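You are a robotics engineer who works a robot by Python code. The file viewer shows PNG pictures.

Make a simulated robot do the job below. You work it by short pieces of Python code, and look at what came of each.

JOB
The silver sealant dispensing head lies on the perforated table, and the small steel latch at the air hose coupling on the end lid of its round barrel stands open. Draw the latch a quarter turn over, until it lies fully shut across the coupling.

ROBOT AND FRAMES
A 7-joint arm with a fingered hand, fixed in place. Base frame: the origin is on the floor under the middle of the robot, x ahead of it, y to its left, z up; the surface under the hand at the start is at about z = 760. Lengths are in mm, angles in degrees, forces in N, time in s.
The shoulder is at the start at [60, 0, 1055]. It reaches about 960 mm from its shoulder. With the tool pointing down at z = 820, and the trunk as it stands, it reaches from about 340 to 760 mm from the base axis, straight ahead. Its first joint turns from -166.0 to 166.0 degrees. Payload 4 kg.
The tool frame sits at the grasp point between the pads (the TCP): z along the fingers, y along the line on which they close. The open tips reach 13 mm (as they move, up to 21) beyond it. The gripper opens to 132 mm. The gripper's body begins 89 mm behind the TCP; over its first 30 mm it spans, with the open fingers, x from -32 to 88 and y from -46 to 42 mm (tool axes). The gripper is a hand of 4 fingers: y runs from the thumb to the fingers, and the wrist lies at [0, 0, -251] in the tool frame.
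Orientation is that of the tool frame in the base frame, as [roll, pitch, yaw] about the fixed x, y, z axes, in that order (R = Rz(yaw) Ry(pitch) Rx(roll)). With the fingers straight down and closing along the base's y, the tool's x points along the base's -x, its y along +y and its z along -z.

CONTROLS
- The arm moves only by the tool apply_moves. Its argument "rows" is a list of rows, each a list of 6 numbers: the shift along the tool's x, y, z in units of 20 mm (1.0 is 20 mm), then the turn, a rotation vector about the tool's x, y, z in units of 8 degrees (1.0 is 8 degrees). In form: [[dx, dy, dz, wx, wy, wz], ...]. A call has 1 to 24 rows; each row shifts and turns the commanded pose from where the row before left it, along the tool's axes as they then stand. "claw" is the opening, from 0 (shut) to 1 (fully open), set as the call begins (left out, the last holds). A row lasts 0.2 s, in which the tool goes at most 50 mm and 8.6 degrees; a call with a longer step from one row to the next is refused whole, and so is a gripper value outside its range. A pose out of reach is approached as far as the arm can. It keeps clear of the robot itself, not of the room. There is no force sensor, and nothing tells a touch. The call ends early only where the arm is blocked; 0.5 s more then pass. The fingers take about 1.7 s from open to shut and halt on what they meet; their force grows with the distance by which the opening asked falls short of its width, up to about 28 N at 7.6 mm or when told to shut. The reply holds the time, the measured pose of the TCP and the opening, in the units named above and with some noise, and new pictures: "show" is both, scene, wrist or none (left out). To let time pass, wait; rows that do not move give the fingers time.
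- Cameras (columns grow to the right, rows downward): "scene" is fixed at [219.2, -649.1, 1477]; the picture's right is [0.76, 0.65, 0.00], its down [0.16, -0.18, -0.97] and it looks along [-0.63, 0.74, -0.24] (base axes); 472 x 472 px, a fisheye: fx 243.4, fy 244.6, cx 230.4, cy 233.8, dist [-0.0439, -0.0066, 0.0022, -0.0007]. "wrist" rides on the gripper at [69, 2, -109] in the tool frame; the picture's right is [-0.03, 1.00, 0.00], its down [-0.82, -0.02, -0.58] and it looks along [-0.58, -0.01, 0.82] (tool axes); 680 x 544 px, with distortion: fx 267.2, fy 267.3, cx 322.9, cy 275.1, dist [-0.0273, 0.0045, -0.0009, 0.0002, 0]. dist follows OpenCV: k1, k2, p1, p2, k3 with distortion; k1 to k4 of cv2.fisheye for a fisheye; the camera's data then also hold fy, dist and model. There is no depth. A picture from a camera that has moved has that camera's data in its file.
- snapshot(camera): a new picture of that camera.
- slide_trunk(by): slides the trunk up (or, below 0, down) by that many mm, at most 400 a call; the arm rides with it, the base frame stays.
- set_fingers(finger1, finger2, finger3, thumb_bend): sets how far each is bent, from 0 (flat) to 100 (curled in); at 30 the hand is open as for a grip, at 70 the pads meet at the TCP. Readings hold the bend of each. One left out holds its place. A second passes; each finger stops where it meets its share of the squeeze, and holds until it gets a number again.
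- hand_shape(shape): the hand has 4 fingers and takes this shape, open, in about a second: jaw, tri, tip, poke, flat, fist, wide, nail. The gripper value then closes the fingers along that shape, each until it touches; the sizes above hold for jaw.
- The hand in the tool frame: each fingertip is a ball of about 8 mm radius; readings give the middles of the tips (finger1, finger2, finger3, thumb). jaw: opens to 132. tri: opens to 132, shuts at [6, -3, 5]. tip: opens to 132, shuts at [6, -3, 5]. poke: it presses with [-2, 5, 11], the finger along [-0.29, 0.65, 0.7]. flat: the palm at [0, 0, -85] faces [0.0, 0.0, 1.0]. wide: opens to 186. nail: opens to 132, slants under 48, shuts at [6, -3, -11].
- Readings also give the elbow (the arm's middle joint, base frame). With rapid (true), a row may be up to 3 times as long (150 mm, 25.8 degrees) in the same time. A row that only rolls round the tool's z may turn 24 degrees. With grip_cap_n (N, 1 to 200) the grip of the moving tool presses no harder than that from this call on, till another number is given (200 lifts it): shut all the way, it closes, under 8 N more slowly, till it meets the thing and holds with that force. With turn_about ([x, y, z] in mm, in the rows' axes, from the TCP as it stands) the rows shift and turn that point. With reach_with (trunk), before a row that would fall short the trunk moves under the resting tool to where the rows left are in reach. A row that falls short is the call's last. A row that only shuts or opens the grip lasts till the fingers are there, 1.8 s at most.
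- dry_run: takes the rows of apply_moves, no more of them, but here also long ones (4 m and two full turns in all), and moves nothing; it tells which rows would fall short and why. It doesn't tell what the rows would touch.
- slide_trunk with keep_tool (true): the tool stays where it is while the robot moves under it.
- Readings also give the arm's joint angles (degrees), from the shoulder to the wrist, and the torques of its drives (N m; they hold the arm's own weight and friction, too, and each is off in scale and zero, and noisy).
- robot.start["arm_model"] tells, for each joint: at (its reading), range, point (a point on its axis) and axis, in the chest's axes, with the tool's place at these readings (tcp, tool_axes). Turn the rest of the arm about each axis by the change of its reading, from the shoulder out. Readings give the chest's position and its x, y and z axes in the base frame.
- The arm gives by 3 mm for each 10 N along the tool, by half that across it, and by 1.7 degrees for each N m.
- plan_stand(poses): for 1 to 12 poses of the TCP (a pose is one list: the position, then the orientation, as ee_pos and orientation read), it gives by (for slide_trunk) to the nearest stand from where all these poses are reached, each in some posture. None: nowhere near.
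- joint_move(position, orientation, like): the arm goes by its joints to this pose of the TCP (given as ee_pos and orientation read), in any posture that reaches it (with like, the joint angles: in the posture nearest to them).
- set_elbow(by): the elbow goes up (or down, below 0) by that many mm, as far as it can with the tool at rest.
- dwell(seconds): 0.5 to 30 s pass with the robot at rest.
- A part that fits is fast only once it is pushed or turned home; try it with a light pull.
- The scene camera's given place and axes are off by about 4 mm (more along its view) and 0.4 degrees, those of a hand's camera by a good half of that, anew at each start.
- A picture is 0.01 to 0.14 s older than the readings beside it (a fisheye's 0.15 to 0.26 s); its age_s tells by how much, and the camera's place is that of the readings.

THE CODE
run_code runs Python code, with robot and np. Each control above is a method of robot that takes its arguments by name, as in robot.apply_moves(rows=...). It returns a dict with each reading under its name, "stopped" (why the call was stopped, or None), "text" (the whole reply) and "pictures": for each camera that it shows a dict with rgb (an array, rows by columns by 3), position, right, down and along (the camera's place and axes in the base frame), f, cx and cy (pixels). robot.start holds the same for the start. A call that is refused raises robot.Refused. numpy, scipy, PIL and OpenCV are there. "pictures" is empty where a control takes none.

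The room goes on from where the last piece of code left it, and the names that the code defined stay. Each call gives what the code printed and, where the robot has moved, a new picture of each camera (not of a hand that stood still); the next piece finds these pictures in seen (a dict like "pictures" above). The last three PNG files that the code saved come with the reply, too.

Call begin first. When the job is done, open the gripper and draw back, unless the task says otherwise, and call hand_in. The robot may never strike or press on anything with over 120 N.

Request:
begin()

```text
The code runs in /workdir/runs/start0.
clock: 0.0
ee_pos: [487.3, 50.8, 1040.0]
orientation: [-180.0, -0.1, 180.0]
finger_gap: 132.0
shape: jaw
bend: [30.0, 30.0, 30.0, 30.0]
fingertips: [[17.6, 73.6, 4.8], [-18.4, 74.7, 5.0], [-18.2, -73.8, 4.9], [18.0, -74.6, 5.1]]
joint angles: [-3.6, 12.6, 3.8, 104.2, -0.9, 63.2, -82.2]
joint torques: [0.59, -13.36, -0.26, -7.51, 0.05, -0.02, -0.06]
elbow: [174.7, 8.9, 1407.7]
trunk travel left (down, up): [-500.0, 90.0]
chest position: [1.3, -0.2, 1054.3]
chest axes: [[1.0, 0.0, -0.0002], [0.0, 1.0, 0.0], [0.0002, 0.0, 1.0]]
at 0 s; pictures: scene, wrist
```

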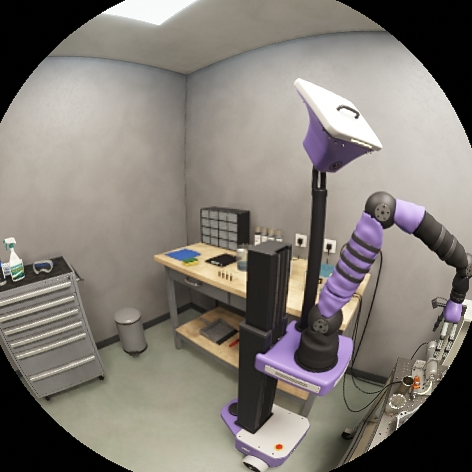

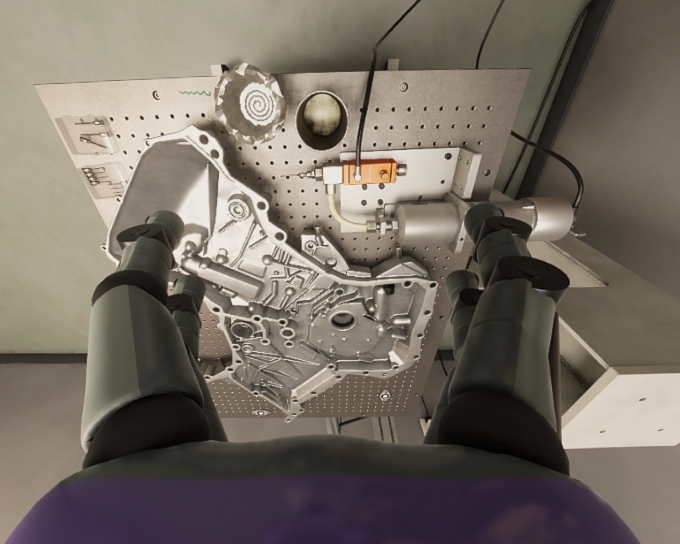

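```python
import pprint
from PIL import Image
s=robot.start
for k,v in s.items():
    if k=='pictures':
        for c,p in v.items():
            print(c,{kk:vv for kk,vv in p.items() if kk!='rgb'})
    elif k!='text': print(k,v)
Image.fromarray(s['pictures']['wrist']['rgb']).resize((1360,1088),Image.LANCZOS).save('w.png')
Image.fromarray(s['pictures']['scene']['rgb'][250:472,320:472]).resize((152*5,222*5),Image.LANCZOS).save('s.png')
```

```text
stopped None
clock 0.0
ee_pos [487.3, 50.8, 1040.0]
orientation [-180.0, -0.1, 180.0]
finger_gap 132.0
shape jaw
bend [30.0, 30.0, 30.0, 30.0]
fingertips [[17.6, 73.6, 4.8], [-18.4, 74.7, 5.0], [-18.2, -73.8, 4.9], [18.0, -74.6, 5.1]]
joint angles [-3.6, 12.6, 3.8, 104.2, -0.9, 63.2, -82.2]
joint torques [0.59, -13.36, -0.26, -7.51, 0.05, -0.02, -0.06]
elbow [174.7, 8.9, 1407.7]
trunk travel left (down, up) [-500.0, 90.0]
chest position [1.3, -0.2, 1054.3]
chest axes [[1.0, 0.0, -0.0002], [0.0, 1.0, 0.0], [0.0002, 0.0, 1.0]]
scene {'position': array([ 219.2, -649.1, 1477. ]), 'right': array([0.7574, 0.653 , 0.    ]), 'down': array([ 0.157 , -0.1822, -0.9706]), 'along': array([-0.6338,  0.7351, -0.2405]), 'f': 243.4, 'cx': 230.4, 'cy': 233.8, 'fy': 244.6, 'dist': array([-0.0439, -0.0066,  0.0022, -0.0007]), 'model': 'fisheye', 'age_s': 0.192}
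wrist {'position': array([ 417. ,   52.2, 1149.5]), 'right': array([2.470e-02, 9.997e-01, 4.000e-04]), 'down': array([ 0.8165, -0.0204,  0.5771]), 'along': array([ 0.577 , -0.014 , -0.8167]), 'f': 267.2, 'cx': 322.9, 'cy': 275.1, 'fy': 267.3, 'dist': array([-0.0273,  0.0045, -0.0009,  0.0002,  0.    ]), 'model': 'radial', 'age_s': 0.097}
arm_model {'at': [-3.65, 12.65, 3.85, 104.22, -0.95, 63.16, -82.16], 'range': [[-164.0, 164.0], [-84.0, 118.0], [-147.0, 147.0], [2.0, 147.0], [-164.0, 164.0], [-115.0, 115.0], [-172.0, 172.0]], 'point': [[59.9, 0.0, -165.4], [59.8, -0.1, 0.2], [84.0, 1.5, 108.4], [176.8, 9.9, 352.7], [287.2, 24.5, 338.4], [485.8, 51.8, 237.0], [485.8, 51.8, 167.0]], 'axis': [[0.0002, 0.0, -1.0], [-0.0636, 0.998, 0.0], [0.2184, 0.0139, 0.9758], [-0.1289, 0.9916, 0.0147], [0.884, 0.1216, -0.4513], [-0.1363, 0.9907, 0.0], [0.0002, 0.0, -1.0]], 'slides': [False, False, False, False, False, False, False], 'tcp': [485.8, 51.8, -14.3], 'tool_axes': [[-1.0, 0.0001, -0.0002], [0.0001, 1.0, 0.0], [0.0002, 0.0, -1.0]]}
at 0 s; pictures: w.png, s.png
```

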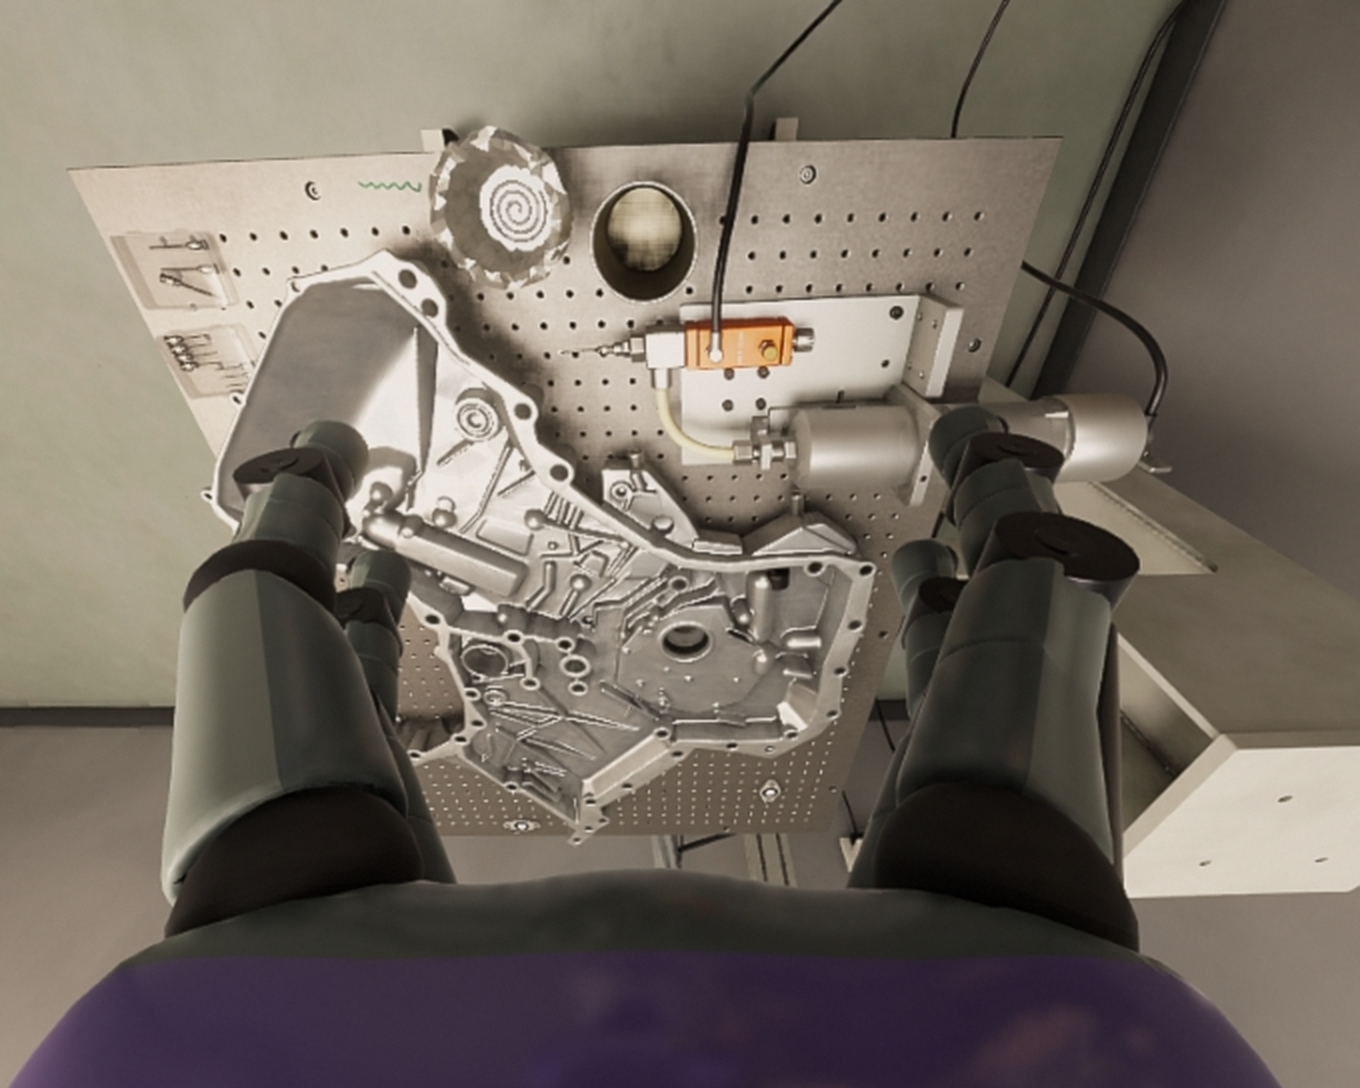

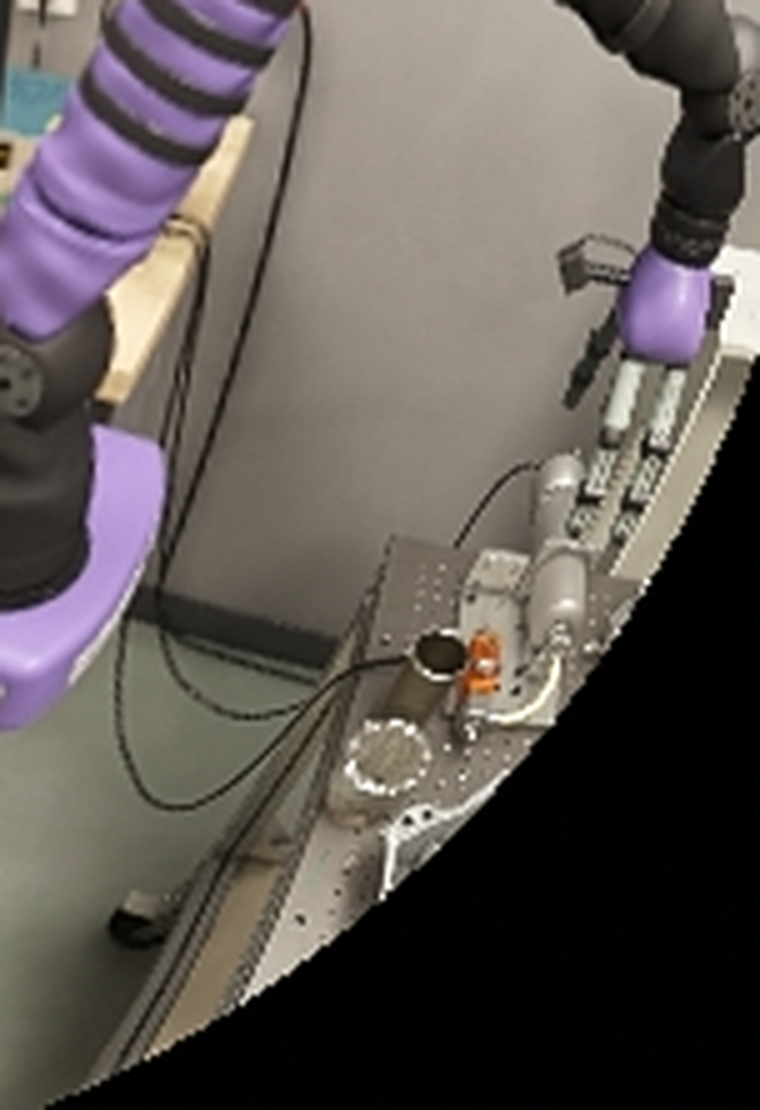

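```python
import cv2
from scipy.spatial.transform import Rotation as Rot
state={'r':robot.start}
def Rof(o): return Rot.from_euler('xyz',o,degrees=True).as_matrix()
def eul(R): return Rot.from_matrix(R).as_euler('xyz',degrees=True)
cmd={'p':np.array(robot.start['ee_pos'],float),'R':Rof([180,0,180])}
def rows_to(p0,R0,p1,R1,step=30,astep=6):
    d=np.linalg.norm(p1-p0); rv=Rot.from_matrix(R0.T@R1).as_rotvec()
    n=max(1,int(np.ceil(max(d/step,np.degrees(np.linalg.norm(rv))/astep))))
    rows=[];R=R0.copy()
    for i in range(n):
        dl=R.T@((p1-p0)/n)
        rows.append(list(dl/20)+list(np.degrees(rv)/n/8))
        R=R@Rot.from_rotvec(rv/n).as_matrix()
    return rows
def rep(r):
    print('pos',r['ee_pos'],'ori',r['orientation'],'gap',r['finger_gap'],'stop',r['stopped'],'\n  q',r['joint angles'],'tau',r['joint torques'],'elbow',r['elbow'])
def go(p,R=None,step=30,astep=6,quiet=False,**kw):
    p=np.array(p,float); R=cmd['R'] if R is None else R
    rows=rows_to(cmd['p'],cmd['R'],p,R,step,astep)
    for i in range(0,len(rows),24):
        r=robot.apply_moves(rows=rows[i:i+24],**kw)
        state['r']=r
        if r['stopped']:
            print('STOPPED',r['text']); cmd['p']=np.array(r['ee_pos'],float); cmd['R']=Rof(r['orientation']); return r
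    cmd['p']=p;cmd['R']=R
    if not quiet: rep(r)
    return r
def ray(pic,u,v):
    K=np.array([[pic['f'],0,pic['cx']],[0,pic['fy'],pic['cy']],[0,0,1]])
    pt=np.array([[[u,v]]],float)
    if pic['model']=='fisheye': x,y=cv2.fisheye.undistortPoints(pt,K,np.array(pic['dist']))[0,0]
    else: x,y=cv2.undistortPoints(pt,K,np.array(pic['dist']))[0,0]
    d=pic['along']+x*pic['right']+y*pic['down']
    return np.array(pic['position']),d/np.linalg.norm(d)
def proj(pic,P):
    P=np.atleast_2d(np.array(P,float))-pic['position']
    C=np.stack([P@pic['right'],P@pic['down'],P@pic['along']],1)
    K=np.array([[pic['f'],0,pic['cx']],[0,pic['fy'],pic['cy']],[0,0,1]])
    if pic['model']=='fisheye': return cv2.fisheye.projectPoints(C[None],np.zeros(3),np.zeros(3),K,np.array(pic['dist']))[0].reshape(-1,2)
    return cv2.projectPoints(C,np.zeros(3),np.zeros(3),K,np.array(pic['dist']))[0].reshape(-1,2)
def tri(obs):
    A=np.zeros((3,3));b=np.zeros(3)
    for pic,u,v in obs:
        o,d=ray(pic,u,v);M=np.eye(3)-np.outer(d,d);A+=M;b+=M@o
    P=np.linalg.solve(A,b)
    return P,[np.round(proj(pic,P)[0]-[u,v],1) for pic,u,v in obs]
def onplane(pic,u,v,ax,val):
    o,d=ray(pic,u,v);return o+d*(val-o[ax])/d[ax]
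def snap(c='wrist'): return robot.snapshot(camera=c)['pictures'][c]
from PIL import ImageDraw
def crop(pic,u,v,h,name,s=None,grid=10,marks=None):
    s=s or int(960/(2*h)); u0=int(u-h);v0=int(v-h)
    im=Image.fromarray(pic['rgb']).crop((u0,v0,u0+2*h,v0+2*h)).resize((2*h*s,2*h*s),Image.BICUBIC)
    d=ImageDraw.Draw(im)
    for a in range((u0//grid+1)*grid,u0+2*h,grid):
        x=(a-u0+.5)*s; d.line([x,0,x,8],fill='yellow'); d.text((x-8,10),str(a),fill='yellow')
    for a in range((v0//grid+1)*grid,v0+2*h,grid):
        y=(a-v0+.5)*s; d.line([0,y,8,y],fill='yellow'); d.text((10,y-5),str(a),fill='yellow')
    if marks is not None:
        for m in marks:
            x=(m[0]-u0+.5)*s;y=(m[1]-v0+.5)*s; d.ellipse([x-3,y-3,x+3,y+3],outline='red')
    im.save(name)
P0=robot.start['pictures']['wrist']
print(onplane(P0,575,225,2,820))
r=go([450,230,1060])
P1=snap()
Image.fromarray(P1['rgb']).resize((1360,1088),Image.LANCZOS).save('w.png')
```

```text
[575.33936848 391.38254525 820.        ]
pos [448.6, 229.2, 1059.3] ori [-179.9, -0.1, 180.0] gap 132.0 stop None 
  q [-20.5, 15.2, 12.3, 97.4, -3.6, 67.8, -56.3] tau [0.85, -14.2, 0.23, -7.33, 0.18, -0.1, -0.07] elbow [182.3, 52.6, 1400.2]
at 2 s; pictures: scene, wrist, w.png
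```

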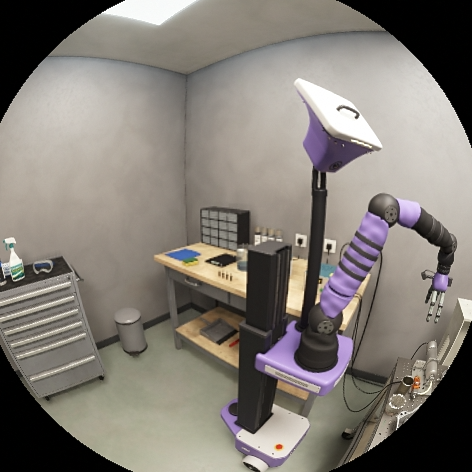

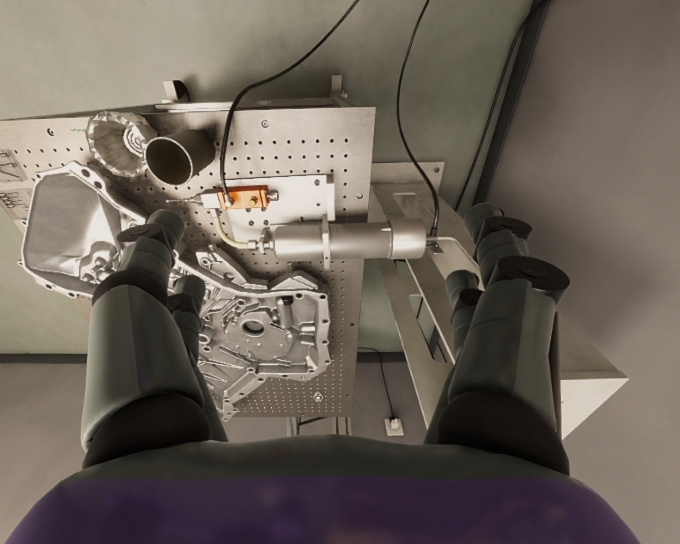

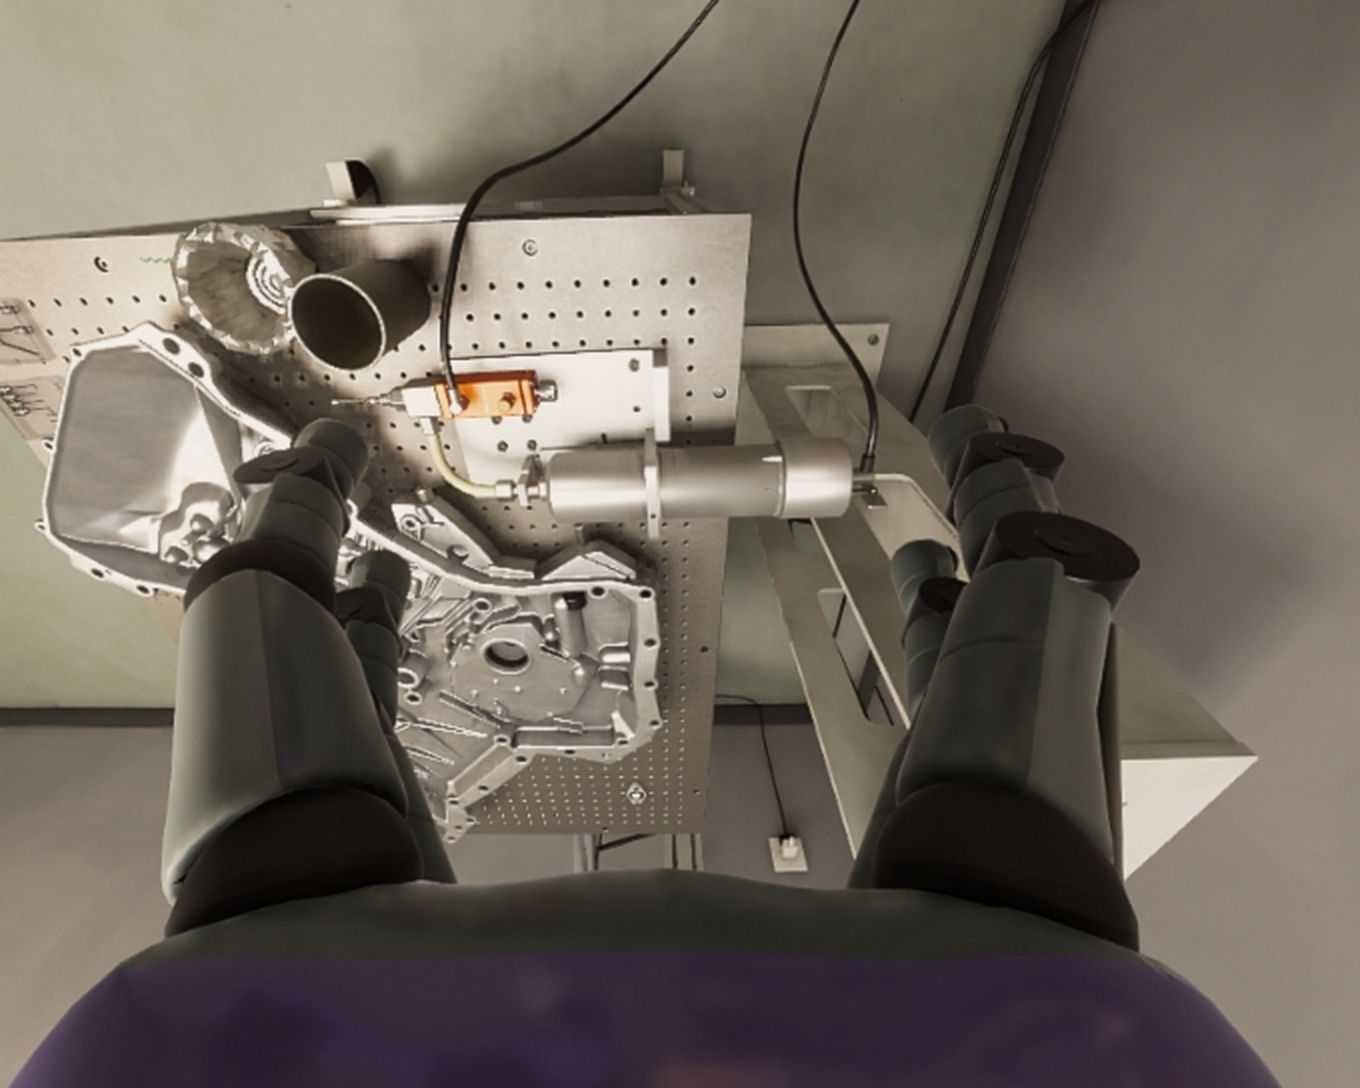

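```python
crop(P0,570,225,40,'a.png'); crop(P1,430,240,40,'b.png')
print('latch',tri([(P0,584,234),(P1,440,252)]))
print('ped corner top?',tri([(P0,612,368),(P1,560,380)]))
for u,v in [(628,378),(560,380),(620,370)]: print(onplane(P1,u,v,2,1000),onplane(P1,u,v,2,1100))
print('table corner',tri([(P0,531,68),(P1,375,107)]))
print('wall',onplane(P1,500,130,2,0),onplane(P1,470,205,2,0))
print('ped base',onplane(P1,444,162,2,0),onplane(P1,372,163,2,0))
```

```text
latch (array([579.05705699, 393.12607515, 835.62569704]), [array([-0.2, -1.4]), array([0.2, 1.3])])
ped corner top? (array([1254.14376949, 1065.87911078,  598.70319481]), [array([2.7, 4.2]), array([-2.3, -4.1])])
[ 644.64524007  558.60428913 1000.        ] [ 486.21541881  362.41579739 1100.        ]
[ 644.68748815  482.45509855 1000.        ] [ 486.23248925  331.64753088 1100.        ]
[ 629.34688464  539.91915452 1000.        ] [ 480.03408092  354.8660231  1100.        ]
table corner (array([400.9964449 , 295.62518247, 762.01977654]), [array([ 0. , -0.4]), array([0. , 0.3])])
wall [526.64663226 916.32409273   0.        ] [830.50858832 884.46650948   0.        ]
ped base [642.5938813  722.59279636   0.        ] [640.8316713  423.86023553   0.        ]
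at 2 s; pictures: a.png, b.png
```

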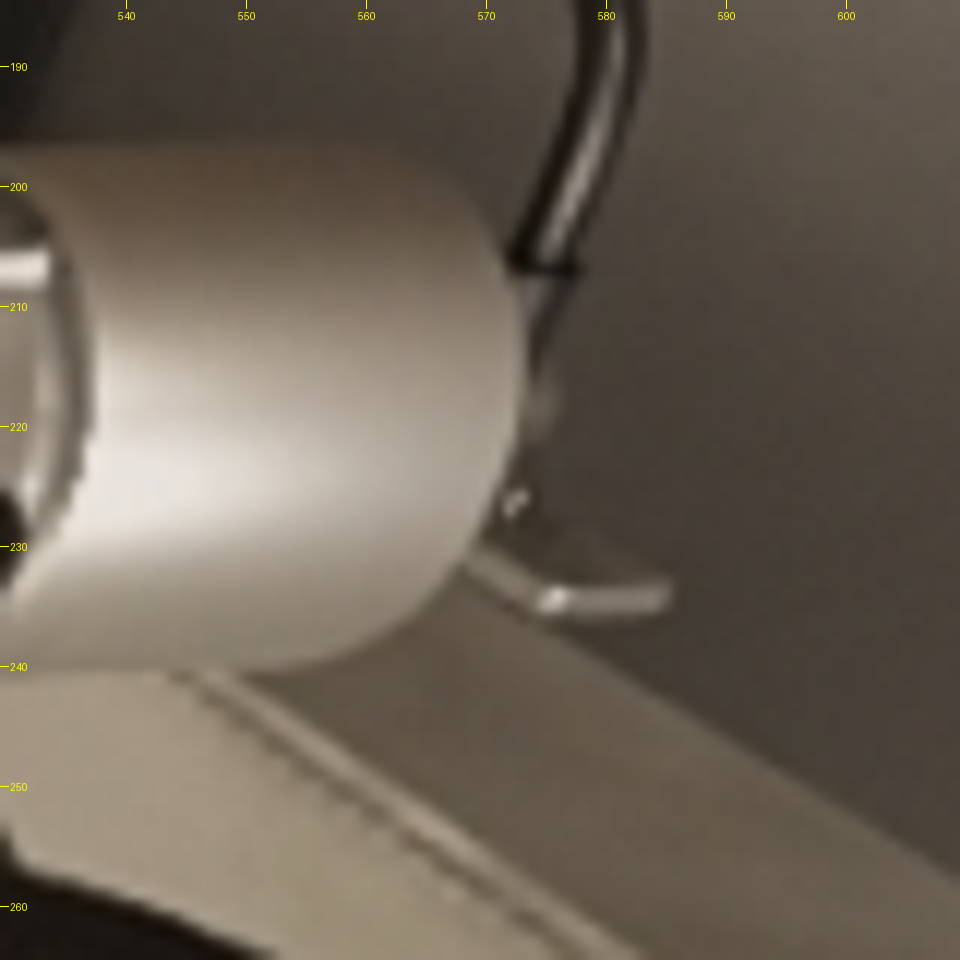

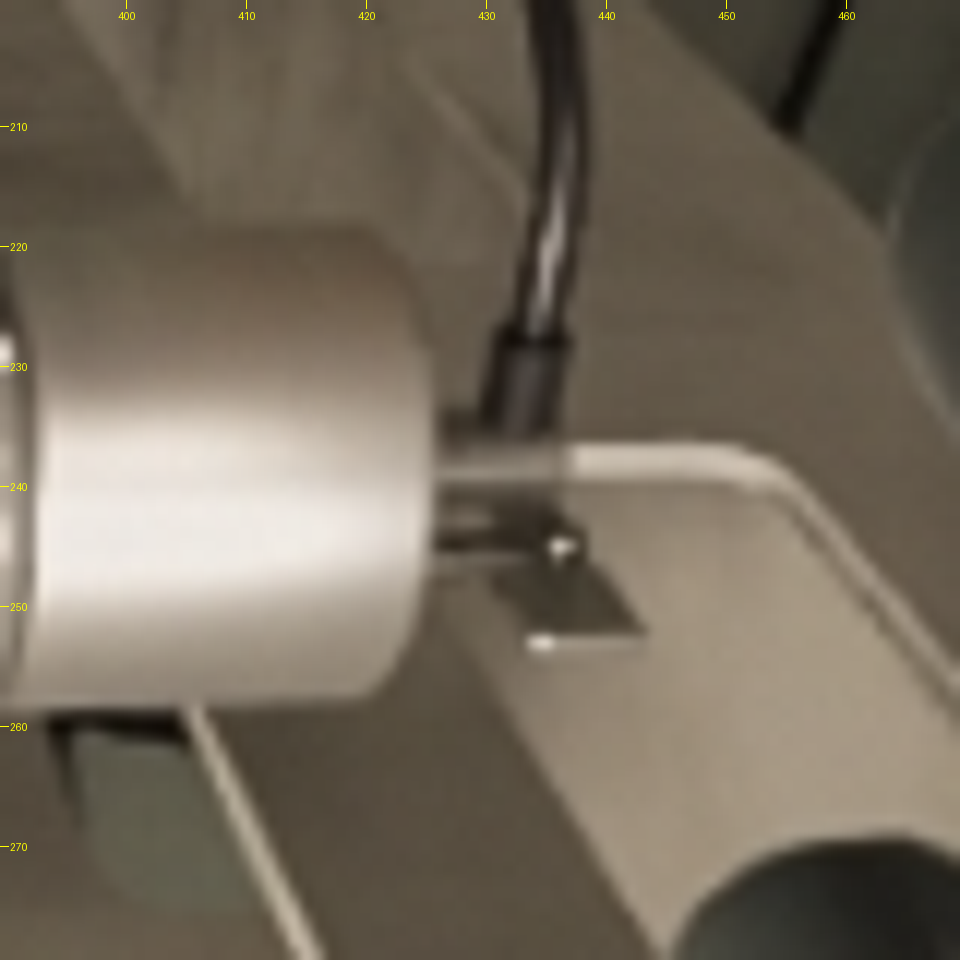

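```python
r=go([430,440,1060])
P2=snap()
Image.fromarray(P2['rgb']).resize((1360,1088),Image.LANCZOS).save('w.png')
uv=proj(P2,[575,385,825])[0];crop(P2,*uv,40,'a.png')
```

```text
pos [431.9, 440.9, 1060.5] ori [-179.9, -0.1, 180.0] gap 132.0 stop None 
  q [-41.1, 36.2, 16.0, 64.8, -9.5, 80.2, -34.2] tau [0.91, -19.88, 1.56, -7.54, 0.18, -0.12, -0.09] elbow [241.1, 169.8, 1331.6]
at 4 s; pictures: scene, wrist, w.png, a.png
```

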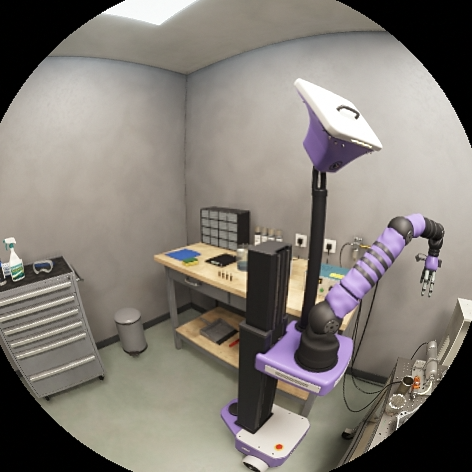

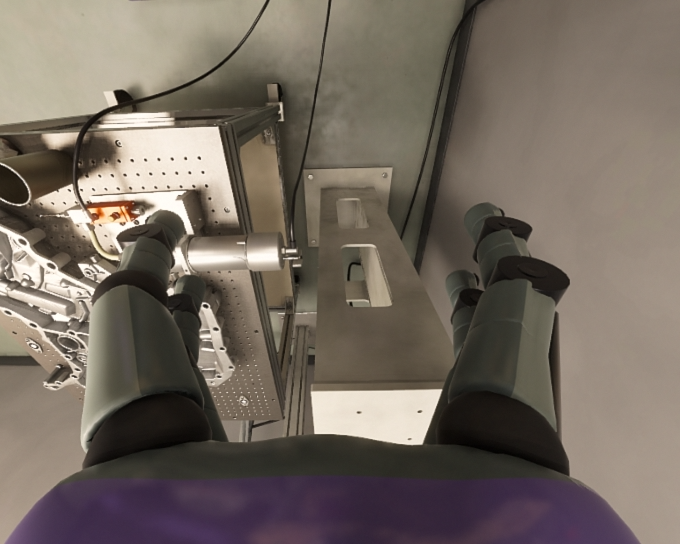

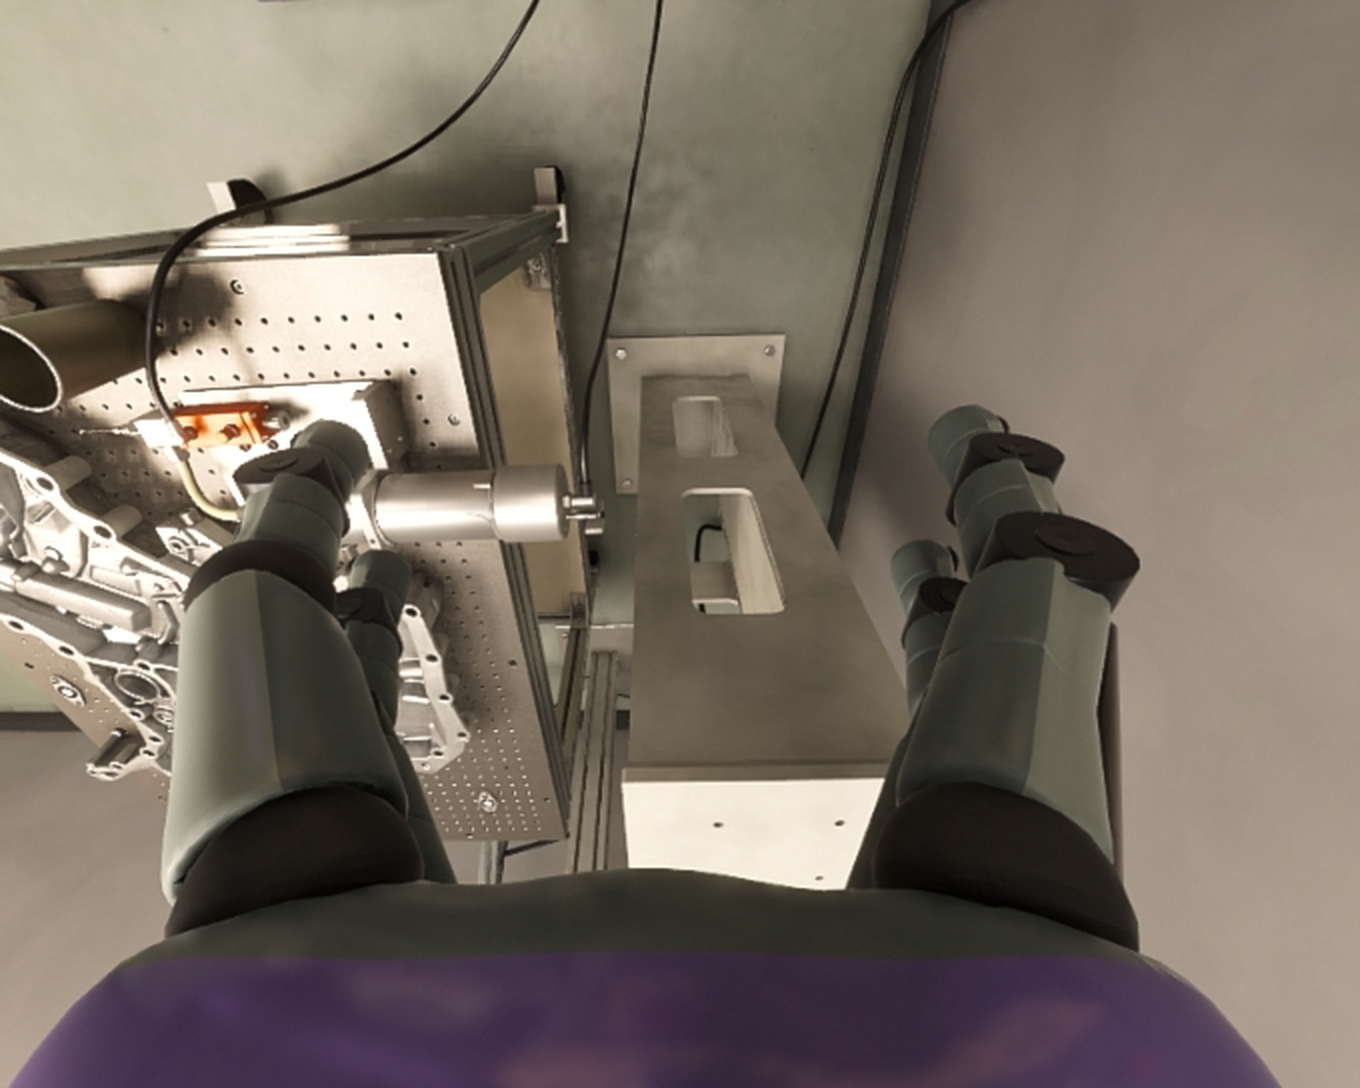

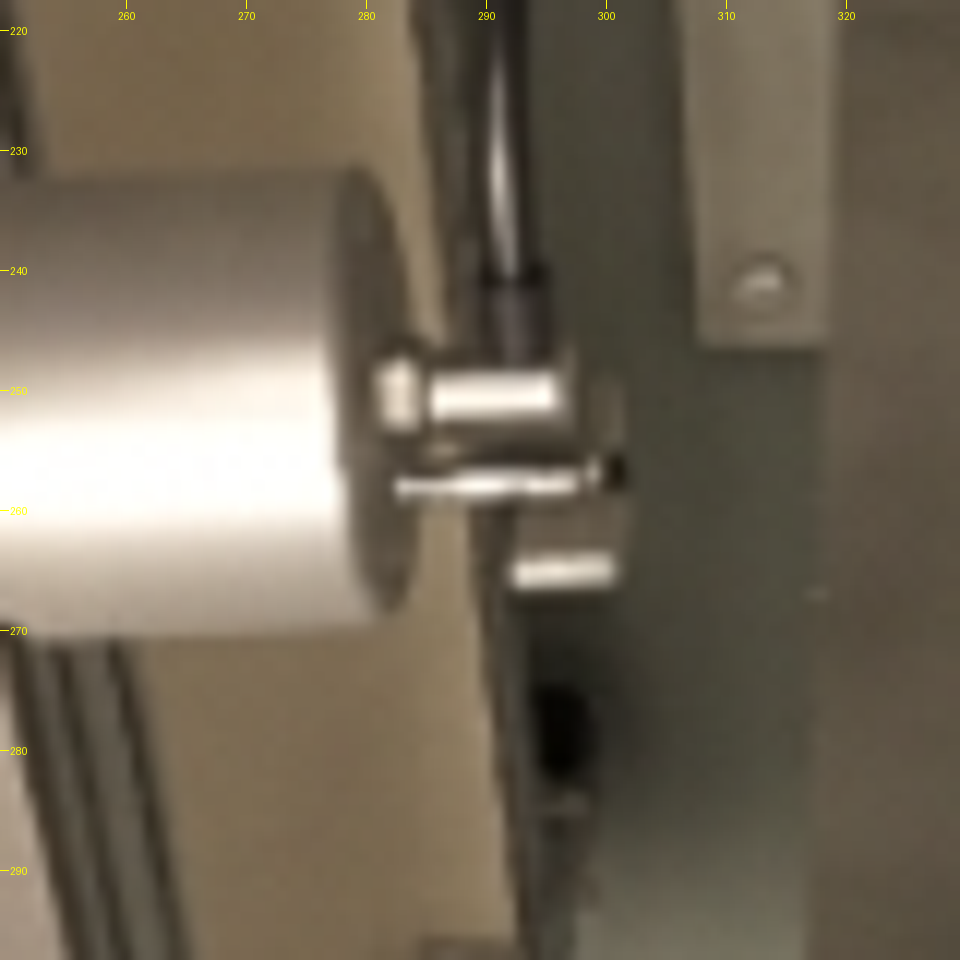

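```python
print('ped corner',tri([(P0,614,373),(P2,311,391)]))
print('ped hole',tri([(P0,643,399.5),(P2,359,412)]))
print('latch tip',tri([(P0,585,234),(P1,443,252.5),(P2,301,265)]))
print('latch tip inner',tri([(P0,575,234.5),(P1,434,253),(P2,292,265.5)]))
print('hose ferrule',tri([(P0,574.5,206.5),(P1,434,228),(P2,292,240.5)]))
print('pivot',tri([(P1,438,245),(P2,301,257)]))
print(onplane(P1,628,378,2,950),onplane(P1,628,378,2,1000))
```

```text
ped corner (array([718.36238324, 414.35116421, 953.82143542]), [array([0.4, 1. ]), array([-0. , -0.9])])
ped hole (array([774.6270356 , 486.14383282, 957.77156557]), [array([-0.1, -0.1]), array([-0. ,  0.1])])
latch tip (array([583.17615406, 401.08129754, 829.77341517]), [array([-0.4, -0.7]), array([0.5, 1.1]), array([-0.2, -0.4])])
latch tip inner (array([583.52557594, 387.47981723, 830.07682353]), [array([-0.2, -0.6]), array([0.3, 1.1]), array([-0.1, -0.5])])
hose ferrule (array([553.04649105, 388.24203311, 808.11001802]), [array([-0.1, -0.4]), array([0.2, 0.6]), array([-0.1, -0.2])])
pivot (array([581.41381038, 399.96421415, 808.87469808]), [array([0.1, 0.6]), array([-0.1, -0.6])])
[723.8601507  656.69853499 950.        ] [ 644.64524007  558.60428913 1000.        ]
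at 4 s; pictures: none, as the robot has not moved
```

```python
Ra=Rof([180,0,100])
print(robot.dry_run(rows=rows_to(cmd['p'],cmd['R'],np.array([520,470,950.]),Ra))['text'])
r=go([520,470,950],Ra)
P3=snap()
uv=proj(P3,[572,390,815])[0];crop(P3,*uv,40,'a.png')
```

```text
every row is in reach
fingertips at the last pose, as now bent (base frame): [[589.0, 501.0, 945.0], [595.0, 466.0, 945.0], [449.0, 440.0, 945.0], [443.0, 476.0, 945.0]]
pos [517.1, 471.9, 950.0] ori [-179.9, 0.0, 100.1] gap 132.0 stop None 
  q [-46.1, 55.9, -0.7, 45.8, 0.7, 78.4, 35.4] tau [0.3, -24.18, -0.23, -7.77, 0.04, -0.14, -0.11] elbow [289.0, 236.1, 1234.4]
at 7 s; pictures: scene, wrist, a.png
```

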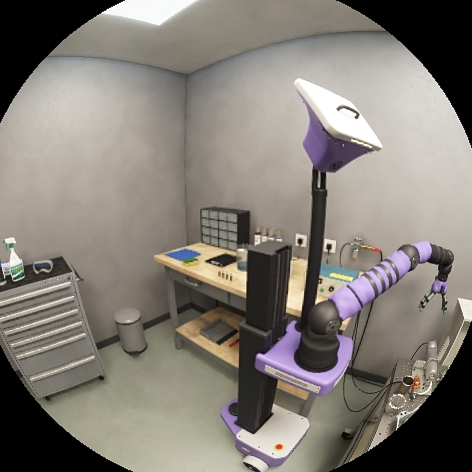

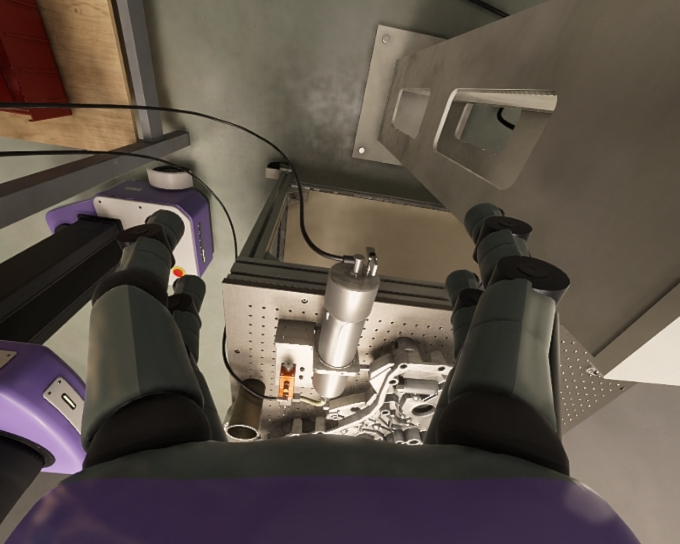

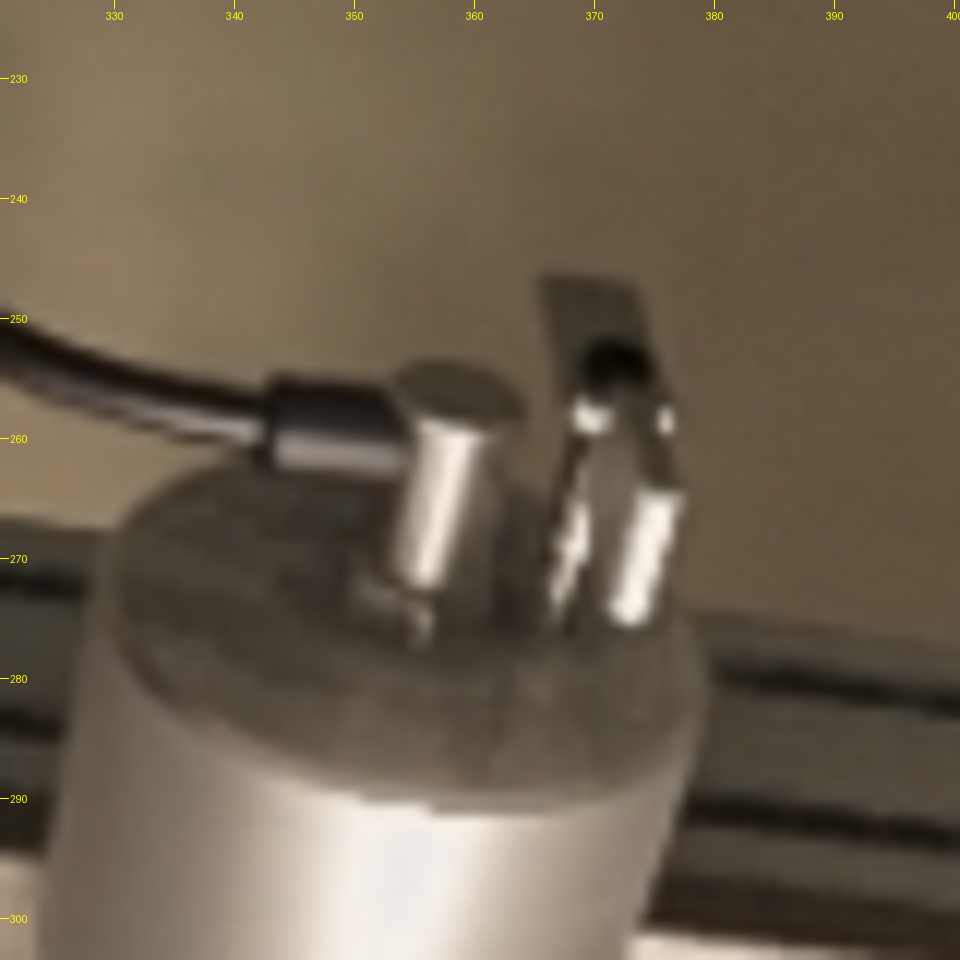

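```python
Ra=Rof([180,0,90])
print(robot.dry_run(rows=rows_to(cmd['p'],cmd['R'],np.array([550,465,800.]),Ra))['text'])
r=go([550,465,800],Ra)
P4=snap()
uv=proj(P4,[572,390,815])[0];crop(P4,*uv,48,'a.png')
```

```text
every row is in reach
fingertips at the last pose, as now bent (base frame): [[623.0, 484.0, 795.0], [623.0, 448.0, 795.0], [475.0, 448.0, 795.0], [475.0, 484.0, 795.0]]
pos [549.7, 465.3, 801.7] ori [-180.0, -0.1, 89.9] gap 132.0 stop None 
  q [-44.4, 68.6, -2.3, 45.8, 2.5, 65.6, 42.6] tau [0.18, -25.09, -0.7, -7.77, 0.15, -0.12, 0.02] elbow [319.3, 246.7, 1153.2]
at 9 s; pictures: scene, wrist, a.png
```

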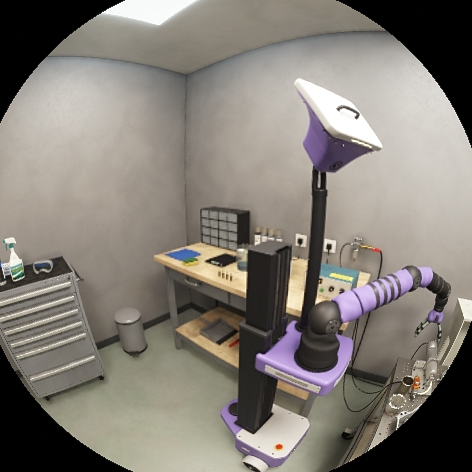

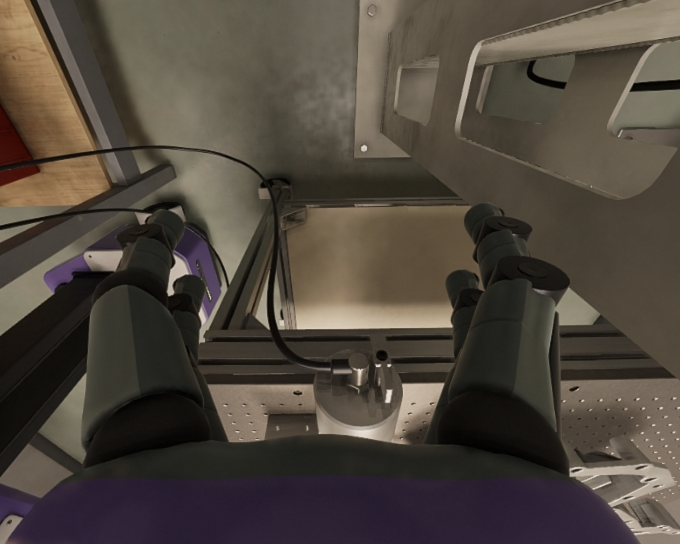

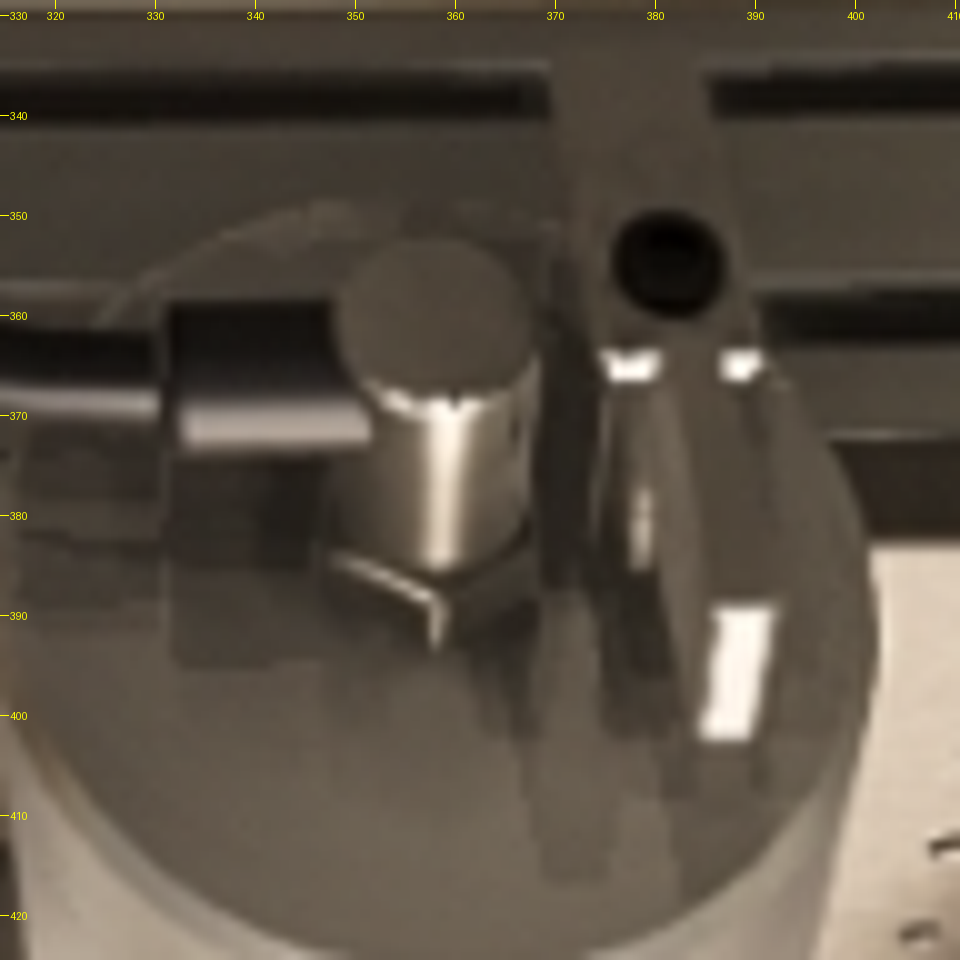

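```python
def snapavg(n=4):
    ps=[snap() for i in range(n)]
    p=dict(ps[0]); p['rgb']=np.mean([q['rgb'].astype(float) for q in ps],0).round().astype(np.uint8)
    for k in ['position','right','down','along']: p[k]=np.mean([q[k] for q in ps],0)
    return p
def enh(pic,lo=20,hi=130):
    p=dict(pic); p['rgb']=(np.clip((pic['rgb'].astype(float)-lo)/(hi-lo),0,1)*255).astype(np.uint8); return p
def Rx(a): return Rot.from_euler('x',a,degrees=True).as_matrix()
def Ry(a): return Rot.from_euler('y',a,degrees=True).as_matrix()
def Rz(a): return Rot.from_euler('z',a,degrees=True).as_matrix()
P4=snapavg()
crop(enh(P4),370,365,48,'a.png')
for a,p in [(15,[540,430,770]),(20,[520,430,770]),(25,[500,430,770])]:
    Rb=Rx(-a)@Ra
    print(Rb[:,2], np.array(p)+Rb@[69,2,-109], np.array(p)+Rb@[0,0,-251])
    print(robot.dry_run(rows=rows_to(cmd['p'],cmd['R'],np.array(p,float),Rb))['text'])
```

```text
[ 1.22464680e-16 -2.58819045e-01 -9.65925826e-01] [542.         524.86015793 857.42740095] [ 540.          494.96358032 1012.4473824 ]
every row is in reach
fingertips at the last pose, as now bent (base frame): [[613.0, 447.0, 761.0], [613.0, 412.0, 770.0], [465.0, 412.0, 770.0], [465.0, 447.0, 761.0]]
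[ 1.22464680e-16 -3.42020143e-01 -9.39692621e-01] [522.         532.11898646 848.82710578] [ 520.          515.84705597 1005.86284782]
every row is in reach
fingertips at the last pose, as now bent (base frame): [[593.0, 446.0, 759.0], [593.0, 412.0, 772.0], [445.0, 412.0, 772.0], [445.0, 446.0, 759.0]]
[ 1.22464680e-16 -4.22618262e-01 -9.06307787e-01] [502.         538.60062784 839.62688873] [500.         536.0771837  997.48325455]
every row is in reach
fingertips at the last pose, as now bent (base frame): [[573.0, 445.0, 758.0], [573.0, 412.0, 773.0], [425.0, 412.0, 773.0], [425.0, 445.0, 758.0]]
at 9 s; pictures: scene, wrist, a.png
```

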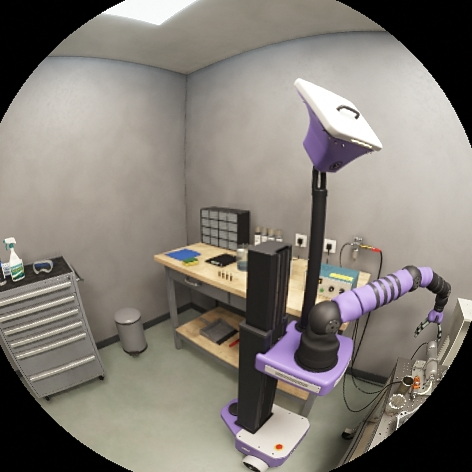

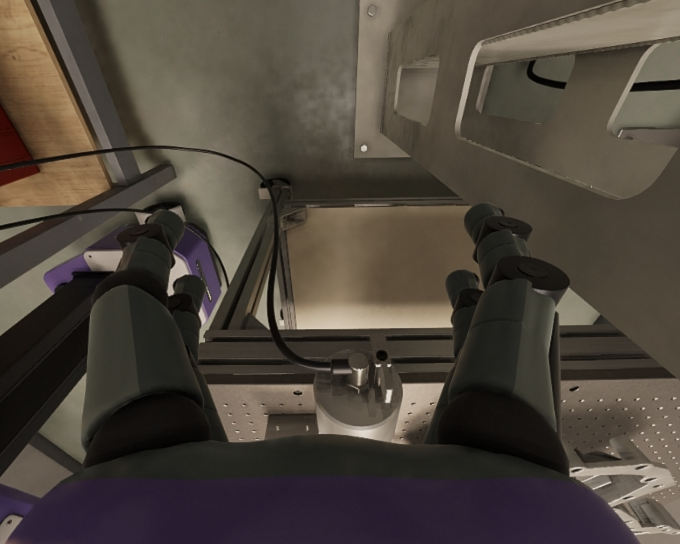

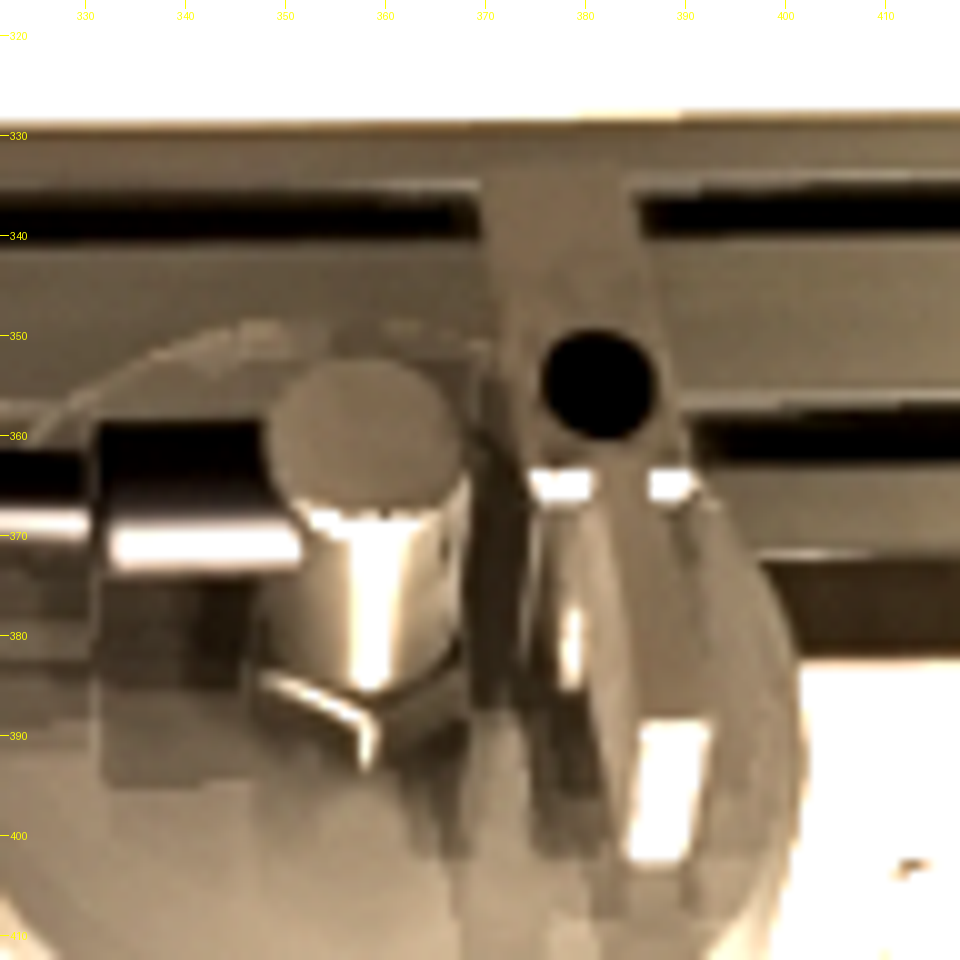

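```python
h2=np.array([(292,240),(293,215),(298,185),(306,160),(314,120),(322,70),(330,0)],float)
from scipy.interpolate import interp1d
hh=interp1d(np.arange(len(h2)),h2,axis=0)(np.linspace(0,len(h2)-1,200))
for uv in [(330,367),(305,363),(283,350),(272,320),(273,270),(277,220),(262,177),(220,153)]:
    best=min(((np.abs(np.array(tri([(P4,*uv),(P2,*q)])[1])).sum(),i) for i,q in enumerate(hh)))
    print(uv,tri([(P4,*uv),(P2,*hh[best[1]])])[0].round(0),best)
Rb=Rx(-20)@Ra
r=go([525,450,790],Rb)
P5=snapavg()
uv=proj(P5,[572,395,810])[0];crop(enh(P5,15,150),*uv,60,'a.png')
```

```text
(330, 367) [552. 388. 806.] (np.float64(0.30000000000000004), 1)
(305, 363) [536. 390. 805.] (np.float64(0.7), 14)
(283, 350) [521. 391. 795.] (np.float64(0.7), 30)
(272, 320) [510. 393. 768.] (np.float64(0.0), 46)
(273, 270) [500. 393. 703.] (np.float64(0.30000000000000004), 67)
(277, 220) [490. 399. 601.] (np.float64(0.30000000000000004), 94)
(262, 177) [445. 412. 449.] (np.float64(0.5), 125)
(220, 153) [344. 433. 345.] (np.float64(0.30000000000000004), 160)
pos [525.1, 450.1, 791.4] ori [179.8, 17.8, 89.9] gap 132.0 stop None 
  q [-49.6, 85.2, -8.3, 14.4, -3.6, 93.7, 48.1] tau [0.69, -26.15, -0.8, -7.48, -0.11, 0.22, -0.01] elbow [306.0, 279.5, 1049.3]
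at 10 s; pictures: scene, wrist, a.png
```

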